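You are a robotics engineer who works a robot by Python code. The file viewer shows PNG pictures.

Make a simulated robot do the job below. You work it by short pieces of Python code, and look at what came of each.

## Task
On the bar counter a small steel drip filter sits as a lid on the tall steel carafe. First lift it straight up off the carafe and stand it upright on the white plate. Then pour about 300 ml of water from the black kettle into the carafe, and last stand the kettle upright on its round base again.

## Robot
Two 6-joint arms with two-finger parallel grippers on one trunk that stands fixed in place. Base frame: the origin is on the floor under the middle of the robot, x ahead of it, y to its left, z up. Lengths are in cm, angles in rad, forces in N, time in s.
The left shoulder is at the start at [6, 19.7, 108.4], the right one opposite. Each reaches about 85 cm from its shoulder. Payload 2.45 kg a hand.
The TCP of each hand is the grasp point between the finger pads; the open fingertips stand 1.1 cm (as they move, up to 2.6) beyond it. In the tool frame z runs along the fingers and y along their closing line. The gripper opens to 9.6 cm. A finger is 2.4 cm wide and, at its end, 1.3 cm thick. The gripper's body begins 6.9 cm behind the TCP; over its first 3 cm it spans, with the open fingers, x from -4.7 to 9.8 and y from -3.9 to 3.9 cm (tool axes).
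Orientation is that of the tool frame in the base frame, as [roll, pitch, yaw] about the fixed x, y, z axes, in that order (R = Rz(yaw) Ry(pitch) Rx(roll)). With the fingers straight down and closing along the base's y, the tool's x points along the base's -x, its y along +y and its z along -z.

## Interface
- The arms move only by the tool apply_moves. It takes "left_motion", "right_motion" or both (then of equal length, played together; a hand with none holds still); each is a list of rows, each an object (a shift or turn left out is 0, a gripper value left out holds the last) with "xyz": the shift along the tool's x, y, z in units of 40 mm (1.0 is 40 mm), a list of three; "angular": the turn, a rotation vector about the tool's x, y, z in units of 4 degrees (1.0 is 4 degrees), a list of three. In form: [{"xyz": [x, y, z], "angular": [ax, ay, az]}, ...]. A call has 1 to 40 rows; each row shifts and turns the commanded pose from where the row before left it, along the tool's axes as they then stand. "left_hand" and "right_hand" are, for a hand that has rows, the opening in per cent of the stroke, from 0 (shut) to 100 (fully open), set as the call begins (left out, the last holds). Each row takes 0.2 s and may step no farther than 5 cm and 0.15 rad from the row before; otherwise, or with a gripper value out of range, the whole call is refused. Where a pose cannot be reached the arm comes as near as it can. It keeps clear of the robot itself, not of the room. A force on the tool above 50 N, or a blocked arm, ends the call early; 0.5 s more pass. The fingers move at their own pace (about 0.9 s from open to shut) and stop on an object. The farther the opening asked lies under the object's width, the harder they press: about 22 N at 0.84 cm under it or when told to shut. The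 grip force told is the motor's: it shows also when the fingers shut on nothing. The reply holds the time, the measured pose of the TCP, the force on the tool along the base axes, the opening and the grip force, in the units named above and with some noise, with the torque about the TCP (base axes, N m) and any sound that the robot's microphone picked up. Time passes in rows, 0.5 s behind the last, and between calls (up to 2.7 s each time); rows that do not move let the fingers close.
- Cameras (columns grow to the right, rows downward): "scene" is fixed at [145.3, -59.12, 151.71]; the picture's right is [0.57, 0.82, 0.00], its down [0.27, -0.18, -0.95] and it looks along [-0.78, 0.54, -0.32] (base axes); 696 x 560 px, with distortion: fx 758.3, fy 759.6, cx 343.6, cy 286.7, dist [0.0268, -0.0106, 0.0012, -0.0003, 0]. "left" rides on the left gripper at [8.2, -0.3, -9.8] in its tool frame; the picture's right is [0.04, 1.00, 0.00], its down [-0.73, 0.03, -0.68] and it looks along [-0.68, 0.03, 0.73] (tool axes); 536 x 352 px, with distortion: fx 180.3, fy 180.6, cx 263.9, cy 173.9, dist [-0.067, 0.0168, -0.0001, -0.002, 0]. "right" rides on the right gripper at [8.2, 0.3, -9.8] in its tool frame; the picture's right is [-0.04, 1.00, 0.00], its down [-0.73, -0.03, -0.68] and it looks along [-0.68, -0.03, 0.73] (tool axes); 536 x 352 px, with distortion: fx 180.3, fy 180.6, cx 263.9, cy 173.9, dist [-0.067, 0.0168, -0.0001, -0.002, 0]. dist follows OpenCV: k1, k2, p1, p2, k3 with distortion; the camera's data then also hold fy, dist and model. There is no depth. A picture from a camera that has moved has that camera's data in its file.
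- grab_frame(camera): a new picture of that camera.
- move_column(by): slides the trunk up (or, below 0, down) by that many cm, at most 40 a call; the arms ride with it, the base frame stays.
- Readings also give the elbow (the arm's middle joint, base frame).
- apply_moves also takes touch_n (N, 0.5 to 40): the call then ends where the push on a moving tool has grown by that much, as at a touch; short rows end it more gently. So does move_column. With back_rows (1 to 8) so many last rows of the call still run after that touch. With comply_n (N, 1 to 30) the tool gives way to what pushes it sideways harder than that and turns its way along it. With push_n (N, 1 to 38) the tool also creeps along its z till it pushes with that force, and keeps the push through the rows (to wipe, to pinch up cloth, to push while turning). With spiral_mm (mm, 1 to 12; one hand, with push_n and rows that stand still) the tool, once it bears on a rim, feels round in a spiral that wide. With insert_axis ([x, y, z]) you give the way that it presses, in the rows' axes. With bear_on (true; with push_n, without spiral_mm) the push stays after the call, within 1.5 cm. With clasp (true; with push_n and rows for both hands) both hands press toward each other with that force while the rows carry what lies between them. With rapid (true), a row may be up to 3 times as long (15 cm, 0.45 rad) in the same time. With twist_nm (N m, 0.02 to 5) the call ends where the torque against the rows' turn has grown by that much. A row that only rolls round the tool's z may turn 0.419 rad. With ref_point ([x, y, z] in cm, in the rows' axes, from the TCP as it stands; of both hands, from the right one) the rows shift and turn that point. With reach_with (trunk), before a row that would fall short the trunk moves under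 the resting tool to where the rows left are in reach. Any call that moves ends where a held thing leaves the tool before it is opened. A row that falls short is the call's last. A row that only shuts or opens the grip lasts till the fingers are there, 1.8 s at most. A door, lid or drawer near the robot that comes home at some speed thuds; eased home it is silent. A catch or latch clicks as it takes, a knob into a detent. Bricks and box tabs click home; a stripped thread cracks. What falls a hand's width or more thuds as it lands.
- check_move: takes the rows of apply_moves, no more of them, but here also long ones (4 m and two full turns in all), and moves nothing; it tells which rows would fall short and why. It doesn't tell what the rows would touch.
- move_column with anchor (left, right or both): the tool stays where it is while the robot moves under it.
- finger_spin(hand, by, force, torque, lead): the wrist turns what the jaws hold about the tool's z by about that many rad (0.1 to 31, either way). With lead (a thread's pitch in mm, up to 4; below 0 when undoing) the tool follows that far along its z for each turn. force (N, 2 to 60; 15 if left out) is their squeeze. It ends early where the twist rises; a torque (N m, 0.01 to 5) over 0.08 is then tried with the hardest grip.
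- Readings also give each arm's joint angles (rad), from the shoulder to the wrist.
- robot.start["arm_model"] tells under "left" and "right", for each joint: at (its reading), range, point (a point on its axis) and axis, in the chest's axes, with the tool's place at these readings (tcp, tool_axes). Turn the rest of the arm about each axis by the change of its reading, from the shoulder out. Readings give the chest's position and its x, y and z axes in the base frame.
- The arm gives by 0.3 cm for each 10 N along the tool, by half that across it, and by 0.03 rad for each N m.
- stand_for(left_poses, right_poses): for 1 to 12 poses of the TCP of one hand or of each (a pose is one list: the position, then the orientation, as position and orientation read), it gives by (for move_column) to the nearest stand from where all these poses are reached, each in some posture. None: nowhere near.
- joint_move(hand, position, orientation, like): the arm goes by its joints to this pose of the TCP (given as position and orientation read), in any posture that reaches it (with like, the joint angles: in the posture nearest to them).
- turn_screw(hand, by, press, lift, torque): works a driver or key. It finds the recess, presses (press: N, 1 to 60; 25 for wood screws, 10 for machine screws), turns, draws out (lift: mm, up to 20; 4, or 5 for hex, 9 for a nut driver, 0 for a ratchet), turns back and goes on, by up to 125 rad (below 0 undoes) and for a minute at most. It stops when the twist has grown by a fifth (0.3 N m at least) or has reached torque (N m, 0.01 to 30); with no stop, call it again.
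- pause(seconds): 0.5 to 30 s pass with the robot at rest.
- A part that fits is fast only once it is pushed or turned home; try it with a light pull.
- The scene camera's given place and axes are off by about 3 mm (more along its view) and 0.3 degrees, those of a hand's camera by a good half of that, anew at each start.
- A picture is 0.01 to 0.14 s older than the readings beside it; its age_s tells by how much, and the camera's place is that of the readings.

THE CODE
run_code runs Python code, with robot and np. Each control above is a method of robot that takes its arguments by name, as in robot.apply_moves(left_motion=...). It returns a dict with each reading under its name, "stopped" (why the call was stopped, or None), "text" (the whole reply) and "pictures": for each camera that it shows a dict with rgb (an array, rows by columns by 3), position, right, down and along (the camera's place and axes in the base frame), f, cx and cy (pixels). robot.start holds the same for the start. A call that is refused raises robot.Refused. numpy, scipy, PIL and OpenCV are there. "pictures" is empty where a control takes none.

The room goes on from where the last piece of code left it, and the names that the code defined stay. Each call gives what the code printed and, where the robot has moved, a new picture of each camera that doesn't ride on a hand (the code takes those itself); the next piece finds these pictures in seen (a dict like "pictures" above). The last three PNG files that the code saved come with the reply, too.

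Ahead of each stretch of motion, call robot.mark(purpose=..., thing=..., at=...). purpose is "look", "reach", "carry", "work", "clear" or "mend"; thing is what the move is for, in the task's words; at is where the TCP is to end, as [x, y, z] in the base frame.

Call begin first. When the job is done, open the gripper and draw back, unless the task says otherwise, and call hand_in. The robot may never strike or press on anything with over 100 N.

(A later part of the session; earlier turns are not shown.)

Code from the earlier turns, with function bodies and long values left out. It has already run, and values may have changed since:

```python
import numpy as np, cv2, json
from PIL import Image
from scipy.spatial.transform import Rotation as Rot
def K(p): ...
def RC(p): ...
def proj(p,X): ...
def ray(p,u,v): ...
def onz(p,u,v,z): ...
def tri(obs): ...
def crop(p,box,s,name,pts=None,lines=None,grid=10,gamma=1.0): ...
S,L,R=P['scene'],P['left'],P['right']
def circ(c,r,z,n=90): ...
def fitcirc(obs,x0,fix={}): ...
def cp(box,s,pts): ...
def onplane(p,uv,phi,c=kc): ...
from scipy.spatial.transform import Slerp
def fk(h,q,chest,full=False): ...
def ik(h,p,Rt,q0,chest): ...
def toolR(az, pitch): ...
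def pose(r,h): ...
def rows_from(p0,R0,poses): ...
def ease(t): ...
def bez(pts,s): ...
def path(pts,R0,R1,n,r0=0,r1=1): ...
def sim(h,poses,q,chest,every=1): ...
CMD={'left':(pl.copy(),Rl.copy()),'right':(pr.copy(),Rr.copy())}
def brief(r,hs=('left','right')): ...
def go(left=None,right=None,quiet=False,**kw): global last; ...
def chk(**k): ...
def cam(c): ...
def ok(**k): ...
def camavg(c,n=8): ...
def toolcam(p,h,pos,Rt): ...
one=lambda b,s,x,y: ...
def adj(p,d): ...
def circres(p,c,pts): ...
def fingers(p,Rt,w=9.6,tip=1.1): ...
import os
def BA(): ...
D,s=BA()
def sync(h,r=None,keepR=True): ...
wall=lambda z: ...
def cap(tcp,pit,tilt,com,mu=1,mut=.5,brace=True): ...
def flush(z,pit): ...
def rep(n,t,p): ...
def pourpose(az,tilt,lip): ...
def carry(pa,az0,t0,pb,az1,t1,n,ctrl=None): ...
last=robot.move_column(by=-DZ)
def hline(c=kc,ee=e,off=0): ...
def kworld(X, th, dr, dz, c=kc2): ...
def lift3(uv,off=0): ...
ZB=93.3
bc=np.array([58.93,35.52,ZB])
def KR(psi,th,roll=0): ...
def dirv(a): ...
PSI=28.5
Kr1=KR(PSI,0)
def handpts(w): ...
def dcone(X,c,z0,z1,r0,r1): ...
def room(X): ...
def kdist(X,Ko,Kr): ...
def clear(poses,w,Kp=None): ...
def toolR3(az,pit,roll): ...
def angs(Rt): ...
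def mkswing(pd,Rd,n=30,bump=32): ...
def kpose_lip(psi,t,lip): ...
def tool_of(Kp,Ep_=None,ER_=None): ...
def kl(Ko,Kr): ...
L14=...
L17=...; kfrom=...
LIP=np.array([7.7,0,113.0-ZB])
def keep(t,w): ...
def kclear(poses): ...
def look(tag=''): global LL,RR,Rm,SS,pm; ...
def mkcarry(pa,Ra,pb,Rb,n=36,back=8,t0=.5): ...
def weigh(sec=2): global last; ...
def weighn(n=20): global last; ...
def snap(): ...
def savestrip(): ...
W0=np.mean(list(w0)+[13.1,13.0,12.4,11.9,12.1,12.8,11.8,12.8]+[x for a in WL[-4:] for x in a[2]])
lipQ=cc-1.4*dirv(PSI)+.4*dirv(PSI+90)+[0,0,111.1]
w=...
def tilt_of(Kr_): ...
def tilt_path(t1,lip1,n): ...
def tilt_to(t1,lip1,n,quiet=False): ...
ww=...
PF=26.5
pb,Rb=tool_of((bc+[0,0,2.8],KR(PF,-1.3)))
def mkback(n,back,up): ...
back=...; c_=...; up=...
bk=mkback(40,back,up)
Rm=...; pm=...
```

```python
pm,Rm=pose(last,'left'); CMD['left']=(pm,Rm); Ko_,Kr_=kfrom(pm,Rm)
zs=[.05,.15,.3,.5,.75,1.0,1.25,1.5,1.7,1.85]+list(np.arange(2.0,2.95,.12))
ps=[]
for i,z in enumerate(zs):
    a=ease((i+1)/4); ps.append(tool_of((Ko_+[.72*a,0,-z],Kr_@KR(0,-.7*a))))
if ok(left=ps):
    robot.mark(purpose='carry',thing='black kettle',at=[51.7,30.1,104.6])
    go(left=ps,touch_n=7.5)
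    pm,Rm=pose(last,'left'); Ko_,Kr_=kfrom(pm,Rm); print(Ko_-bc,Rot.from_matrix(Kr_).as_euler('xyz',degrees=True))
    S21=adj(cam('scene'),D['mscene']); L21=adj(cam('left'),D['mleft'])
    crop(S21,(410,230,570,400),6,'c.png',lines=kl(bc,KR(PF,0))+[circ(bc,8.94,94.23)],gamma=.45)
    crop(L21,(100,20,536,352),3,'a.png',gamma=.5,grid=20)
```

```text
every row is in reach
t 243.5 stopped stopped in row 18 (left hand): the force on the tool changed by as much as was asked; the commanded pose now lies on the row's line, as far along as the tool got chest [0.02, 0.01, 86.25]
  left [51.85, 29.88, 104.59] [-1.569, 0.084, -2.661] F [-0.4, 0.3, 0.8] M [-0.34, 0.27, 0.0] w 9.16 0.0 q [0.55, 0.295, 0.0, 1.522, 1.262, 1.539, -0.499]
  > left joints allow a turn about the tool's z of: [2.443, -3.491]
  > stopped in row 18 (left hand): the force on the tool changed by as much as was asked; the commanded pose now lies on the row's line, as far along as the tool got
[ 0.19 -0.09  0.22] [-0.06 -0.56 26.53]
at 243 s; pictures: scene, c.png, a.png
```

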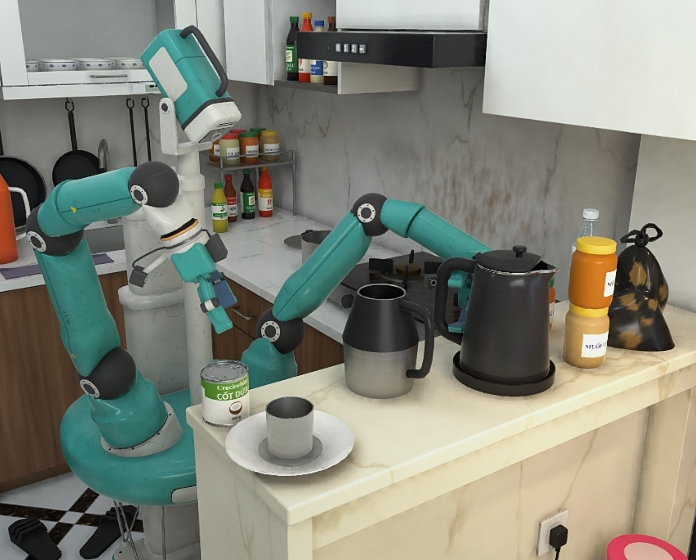

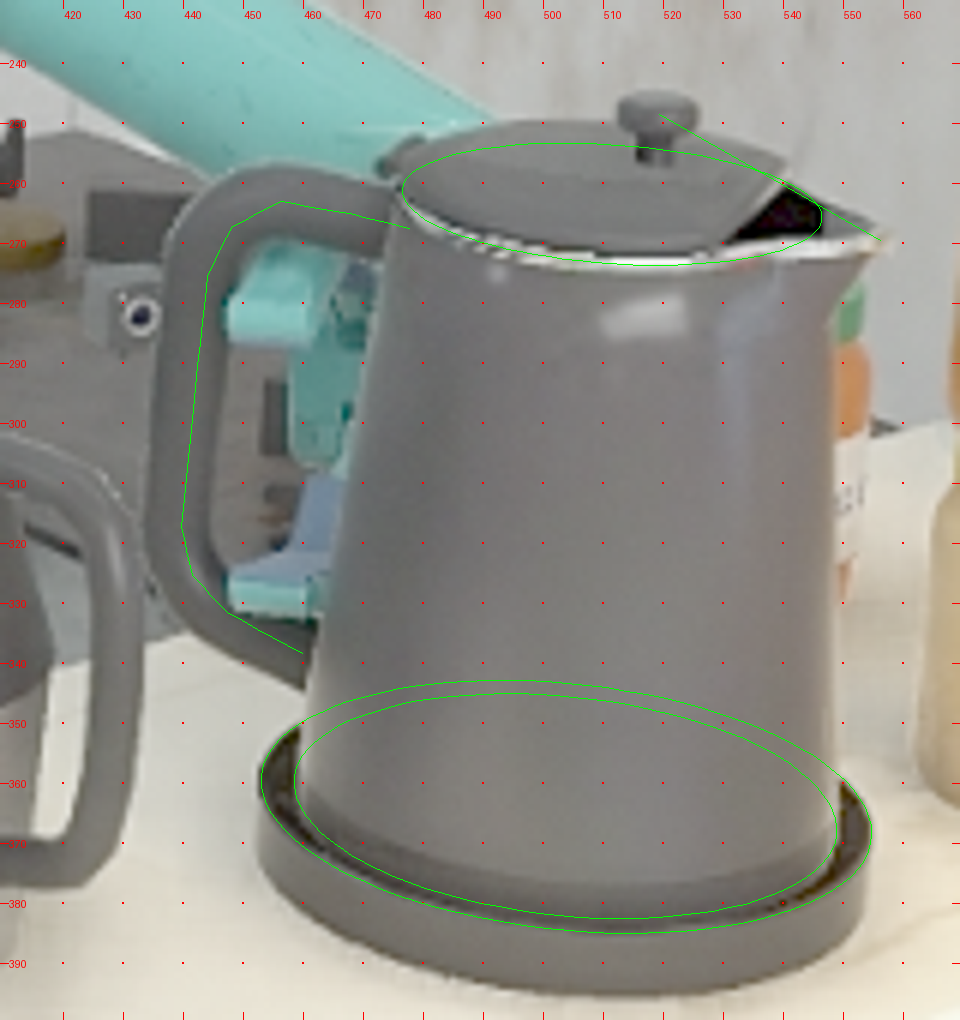

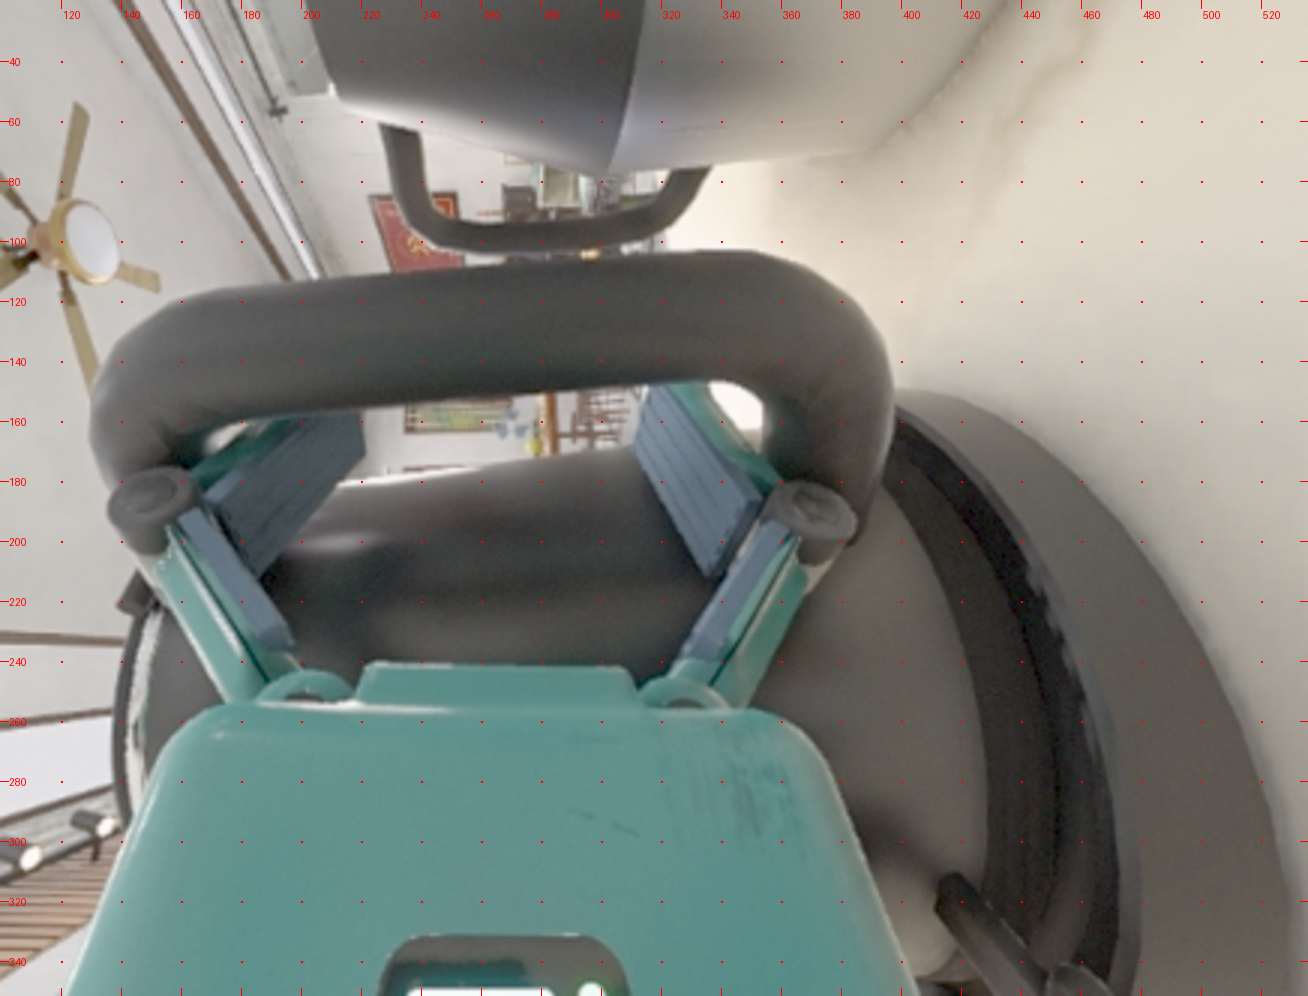

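```python
pm,Rm=pose(last,'left'); CMD['left']=(pm,Rm); Kf=(bc+[.12,-.05,0],KR(26.5,0))
a0=angs(Rm); print(a0)
R1_=toolR3(a0[0]+1,a0[1],-87.3); R2_=toolR3(-59,3,-87.3)
p1=pm-1.0*Rm[:,2]-.08*dirv(26.5); p2=p1-6.0*Rm[:,2]-.15*dirv(26.5)
rel=path([pm,p1],Rm,R1_,3); out=path([p1,p2],R1_,R2_,8)
R3_=toolR3(-45,12,-87.3); p3=np.array([37,35.5,119.])
away=path([p2,p2-2.5*Rm[:,2]-4*dirv(26.5)+[0,0,3],p3],R2_,R3_,10)
c1=clear(rel[-1:]+out,6.7,Kf); c2=clear(away,9.6,Kf)
print({k:round(float(v.min()),1) for k,v in c1.items()},c1['kbody'],c1['khandle']); print({k:round(float(v.min()),1) for k,v in c2.items()})
if c1['jar'].min()>1.5 and ok(left=rel+out+away):
    robot.mark(purpose='clear',thing='black kettle',at=[float(v) for v in p3])
    go(left=[(pm,Rm)]+rel+out,left_hand=70)
    pm,Rm=pose(last,'left')
    S22=adj(cam('scene'),D['mscene']); L22=adj(cam('left'),D['mleft'])
    crop(S22,(410,230,570,400),6,'c.png',lines=kl(bc,KR(PF,0))+[circ(bc,8.94,94.23)],gamma=.45)
    crop(L22,(120,0,440,260),4,'a.png',lines=kl(bc,KR(PF,0))[:3],gamma=.5,grid=20)
```

```text
[-62.47  -0.1  -85.19]
{'carafe': 7.1, 'chandle': 10.7, 'jar': 2.6, 'stack': 11.8, 'bottle': 14.4, 'can': 37.8, 'base': 5.3, 'counter': 7.6, 'kbody': 0.2, 'khandle': 0.1, 'paddle': 2.9} [0.25 0.33 0.34 0.33 0.32 0.5  0.79 1.05 1.16] [0.14 0.2  0.11 0.13 0.17 0.5  1.17 1.69 1.89]
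{'carafe': 13.4, 'chandle': 17.5, 'jar': 4.5, 'stack': 12.4, 'bottle': 14.5, 'can': 43.8, 'base': 4.4, 'counter': 6.5, 'kbody': 1.8, 'khandle': 2.6, 'paddle': 1.9}
every row is in reach
t 247.0 stopped None chest [0.02, -0.0, 86.26]
  left [48.24, 36.13, 104.55] [-1.634, 0.056, -2.606] F [-0.2, -1.2, -0.9] M [-0.04, -0.01, 0.0] w 6.67 0.0 q [0.709, 0.26, 0.0, 1.464, 1.194, 1.637, -0.436]
  > left joints allow a turn about the tool's z of: [2.443, -3.316]
at 247 s; pictures: scene, c.png, a.png
```

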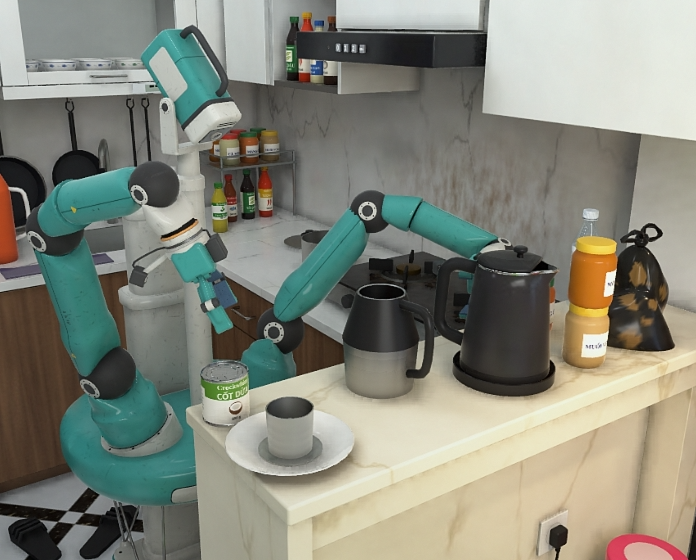

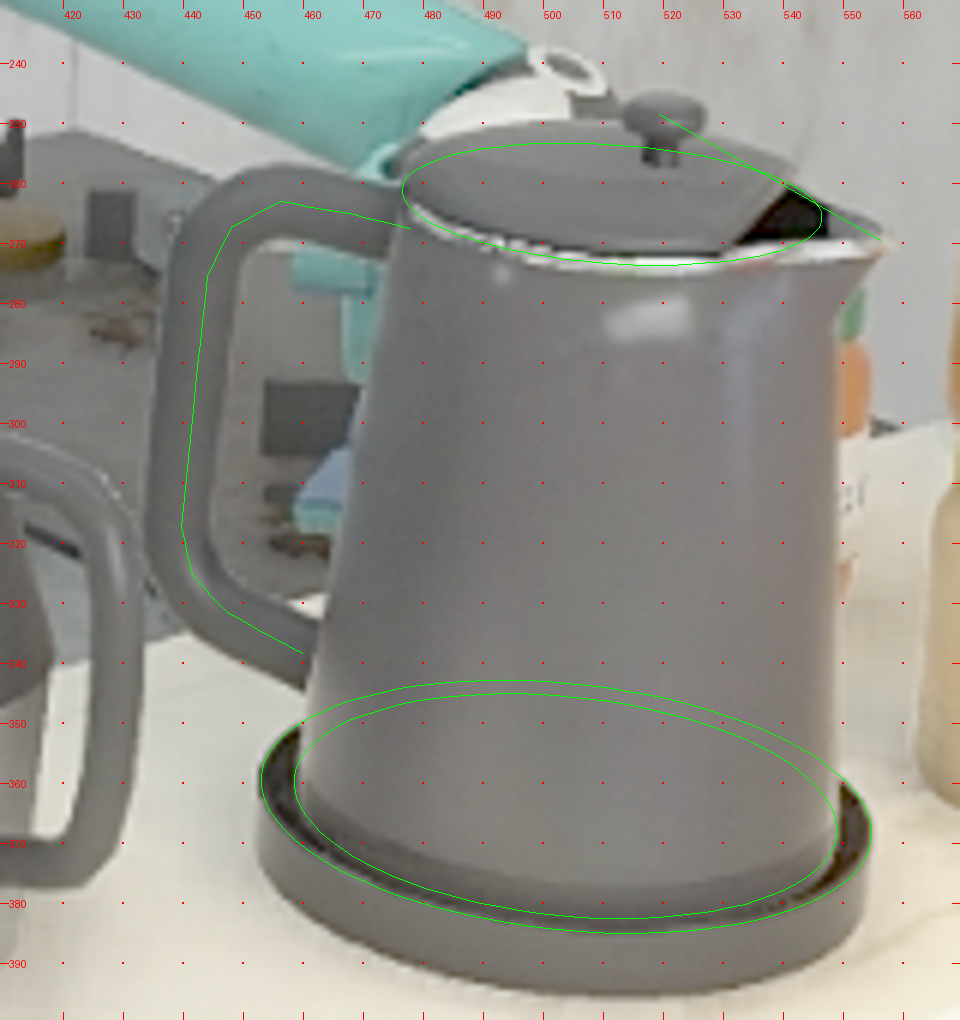

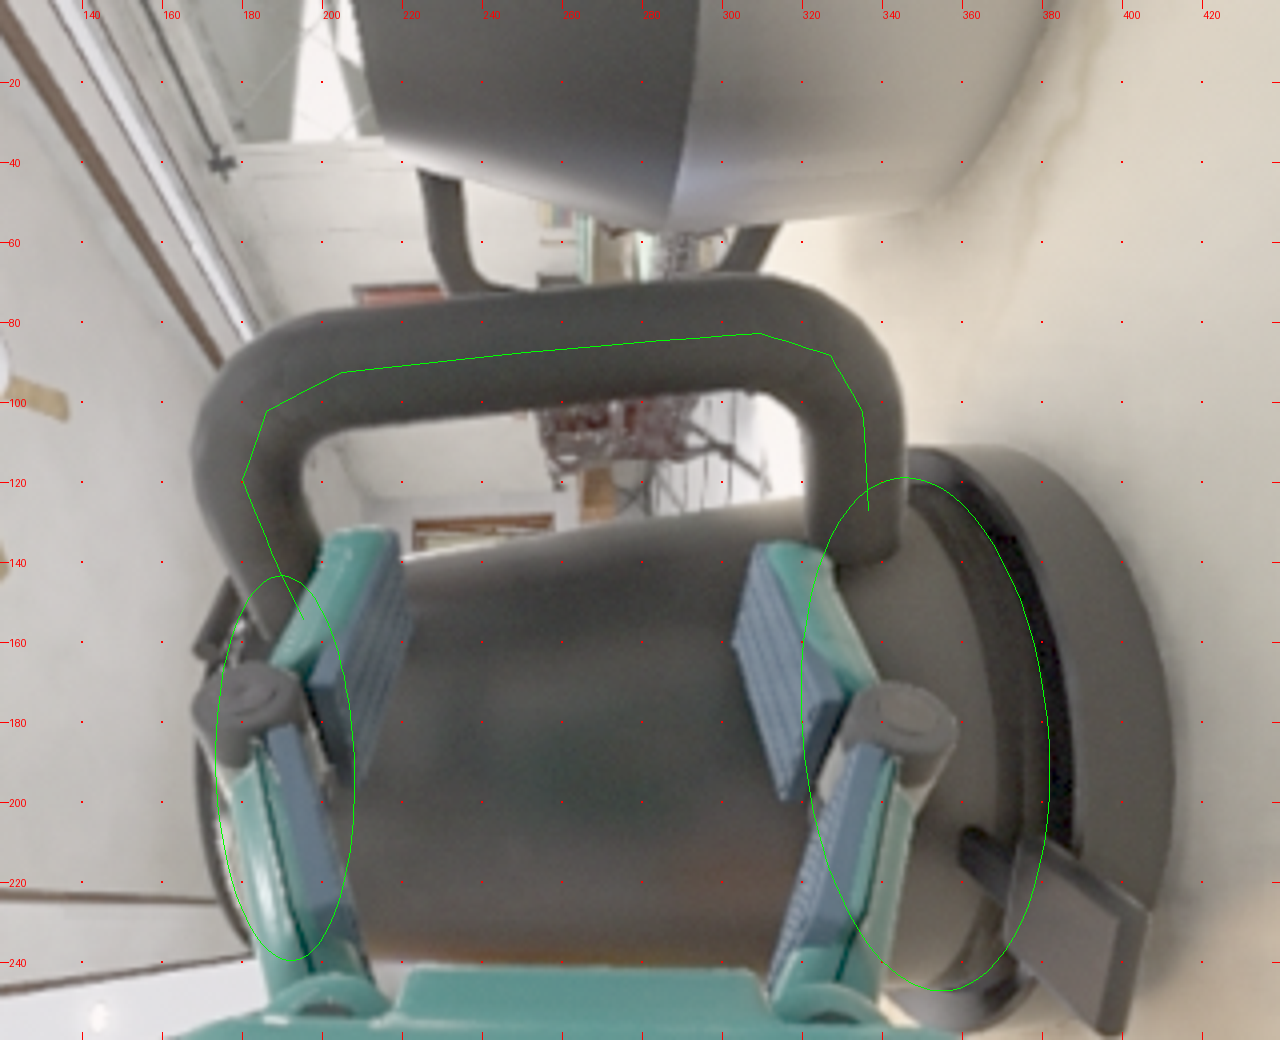

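```python
if ok(left=away):
    robot.mark(purpose='clear',thing='black kettle',at=[float(v) for v in p3])
    go(left=away,left_hand=100)
S23=cam('scene'); L23=cam('left')
pad=np.array([[-7.2,10.22,95.6-ZB],[-5.29,11.31,95.7-ZB],[-5.87,7.81,95.7-ZB]])
crop(adj(L14,D['mleft']),(330,180,430,270),5,'t1.png',pts=pad@Kr1.T+bc,gamma=.5,grid=0); a=np.array(Image.open('t1.png'))
crop(L22,(330,180,430,270),5,'t1.png',pts=pad@KR(26.5,0).T+bc,gamma=.5,grid=0); b=np.array(Image.open('t1.png')); os.remove('t1.png')
Image.fromarray(np.hstack([a,b])).save('a.png')
im=np.vstack([S['rgb'][195:500,170:696],S23['rgb'][195:500,170:696]]); Image.fromarray(im).resize((im.shape[1]*2,im.shape[0]*2),Image.LANCZOS).save('b.png')
crop(L23,(0,0,536,352),2,'c.png',grid=0)
```

```text
every row is in reach
t 249.4 stopped None chest [0.01, -0.0, 86.26]
  left [36.69, 35.62, 118.86] [-1.789, 0.061, -2.365] F [-0.6, -0.6, 0.5] M [-0.01, -0.01, 0.0] w 9.59 0.1 q [0.819, -0.213, 0.0, 1.466, 1.119, 1.653, -0.024]
  > left joints allow a turn about the tool's z of: [2.967, -2.967]
at 249 s; pictures: scene, a.png, b.png, c.png
```

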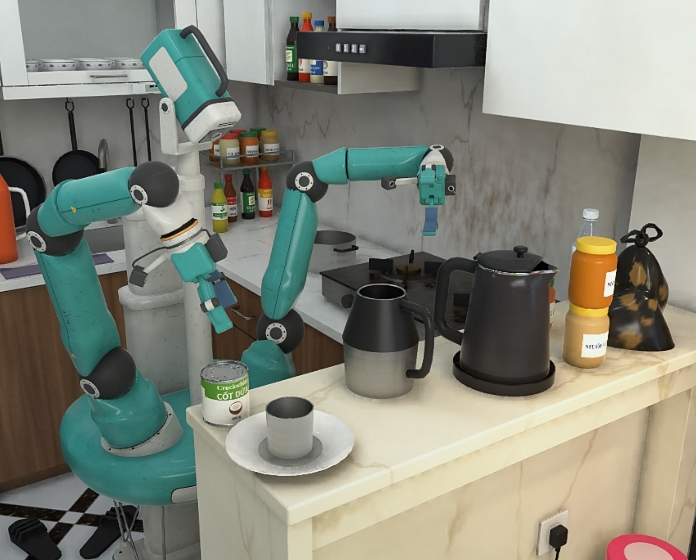

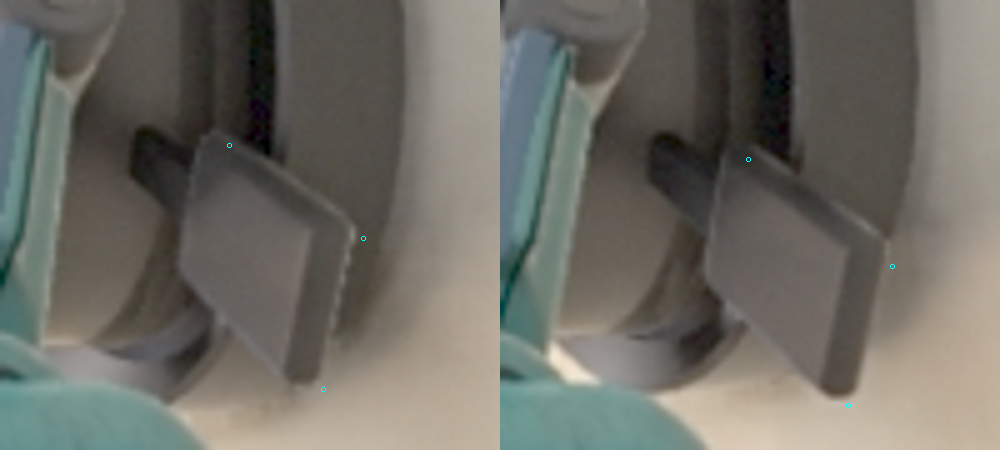

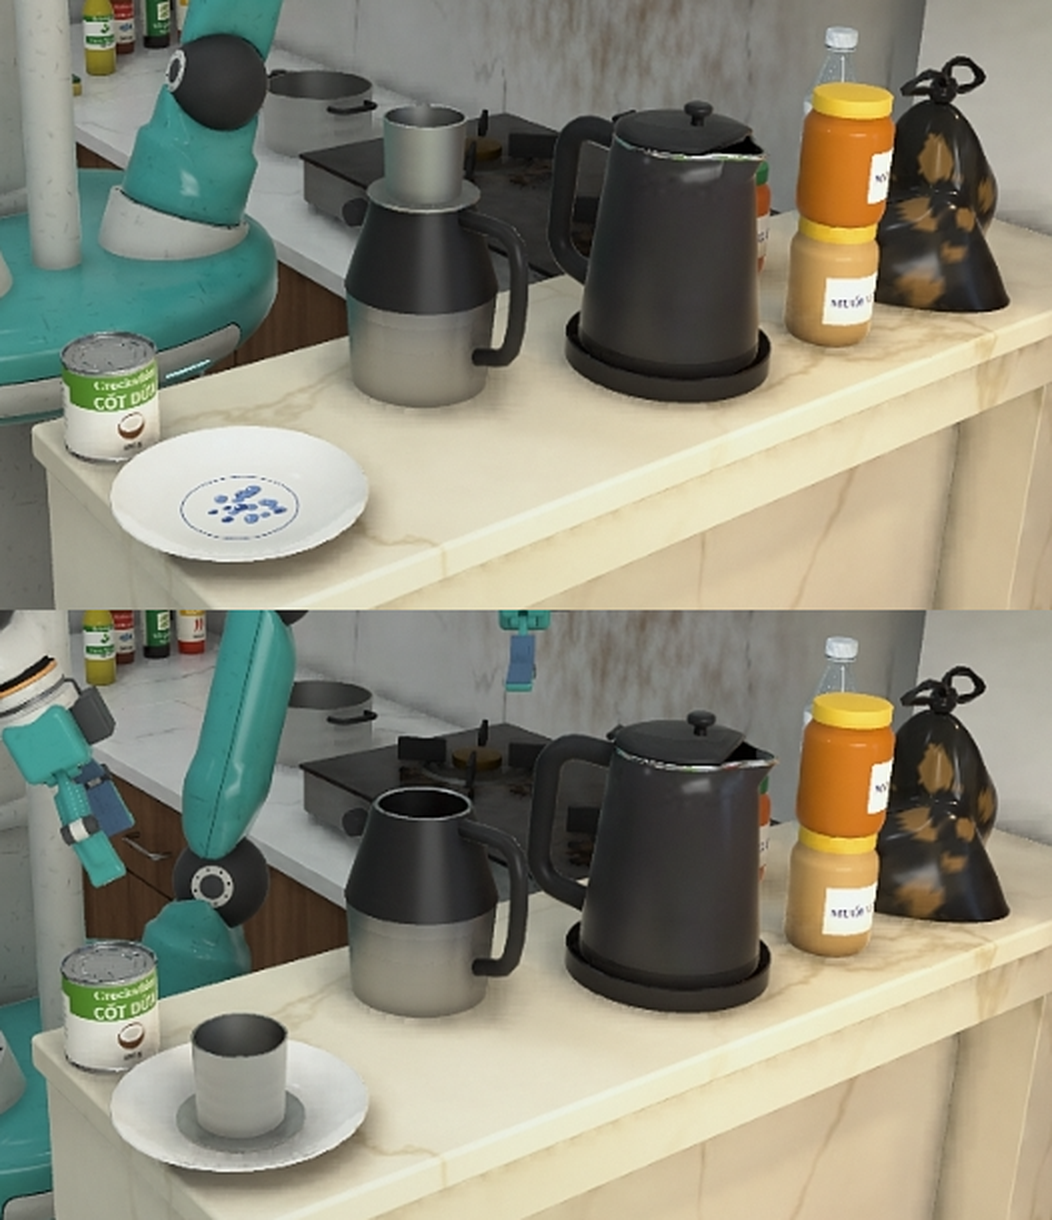

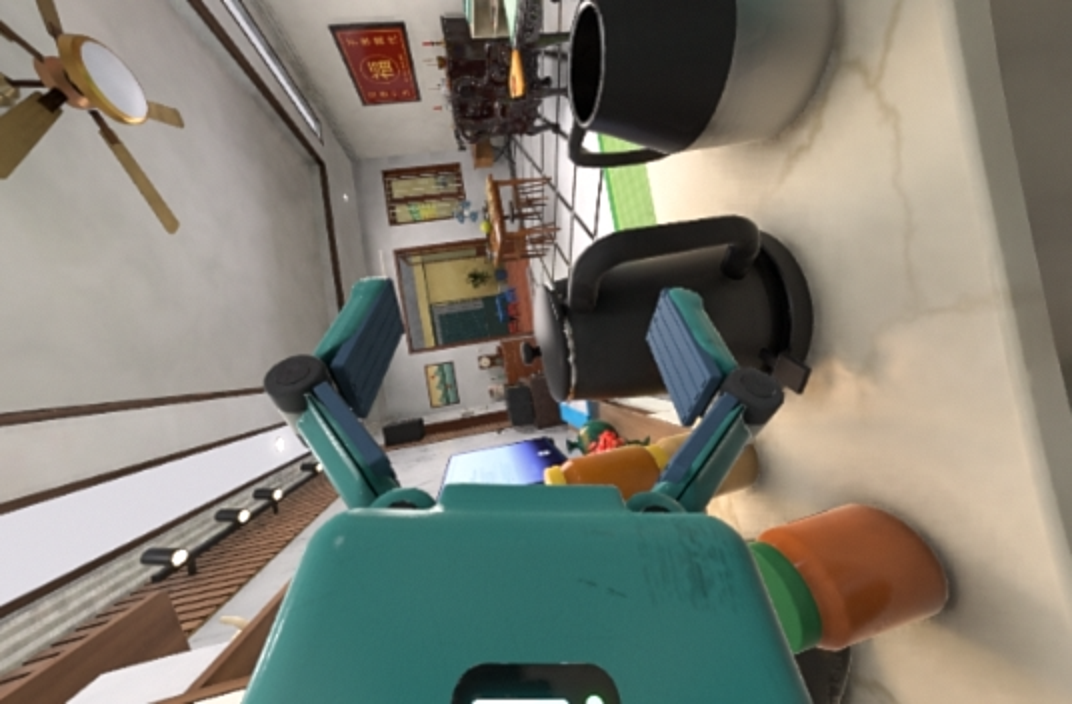

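Request:
hand_in()

```text
Handed in.
```

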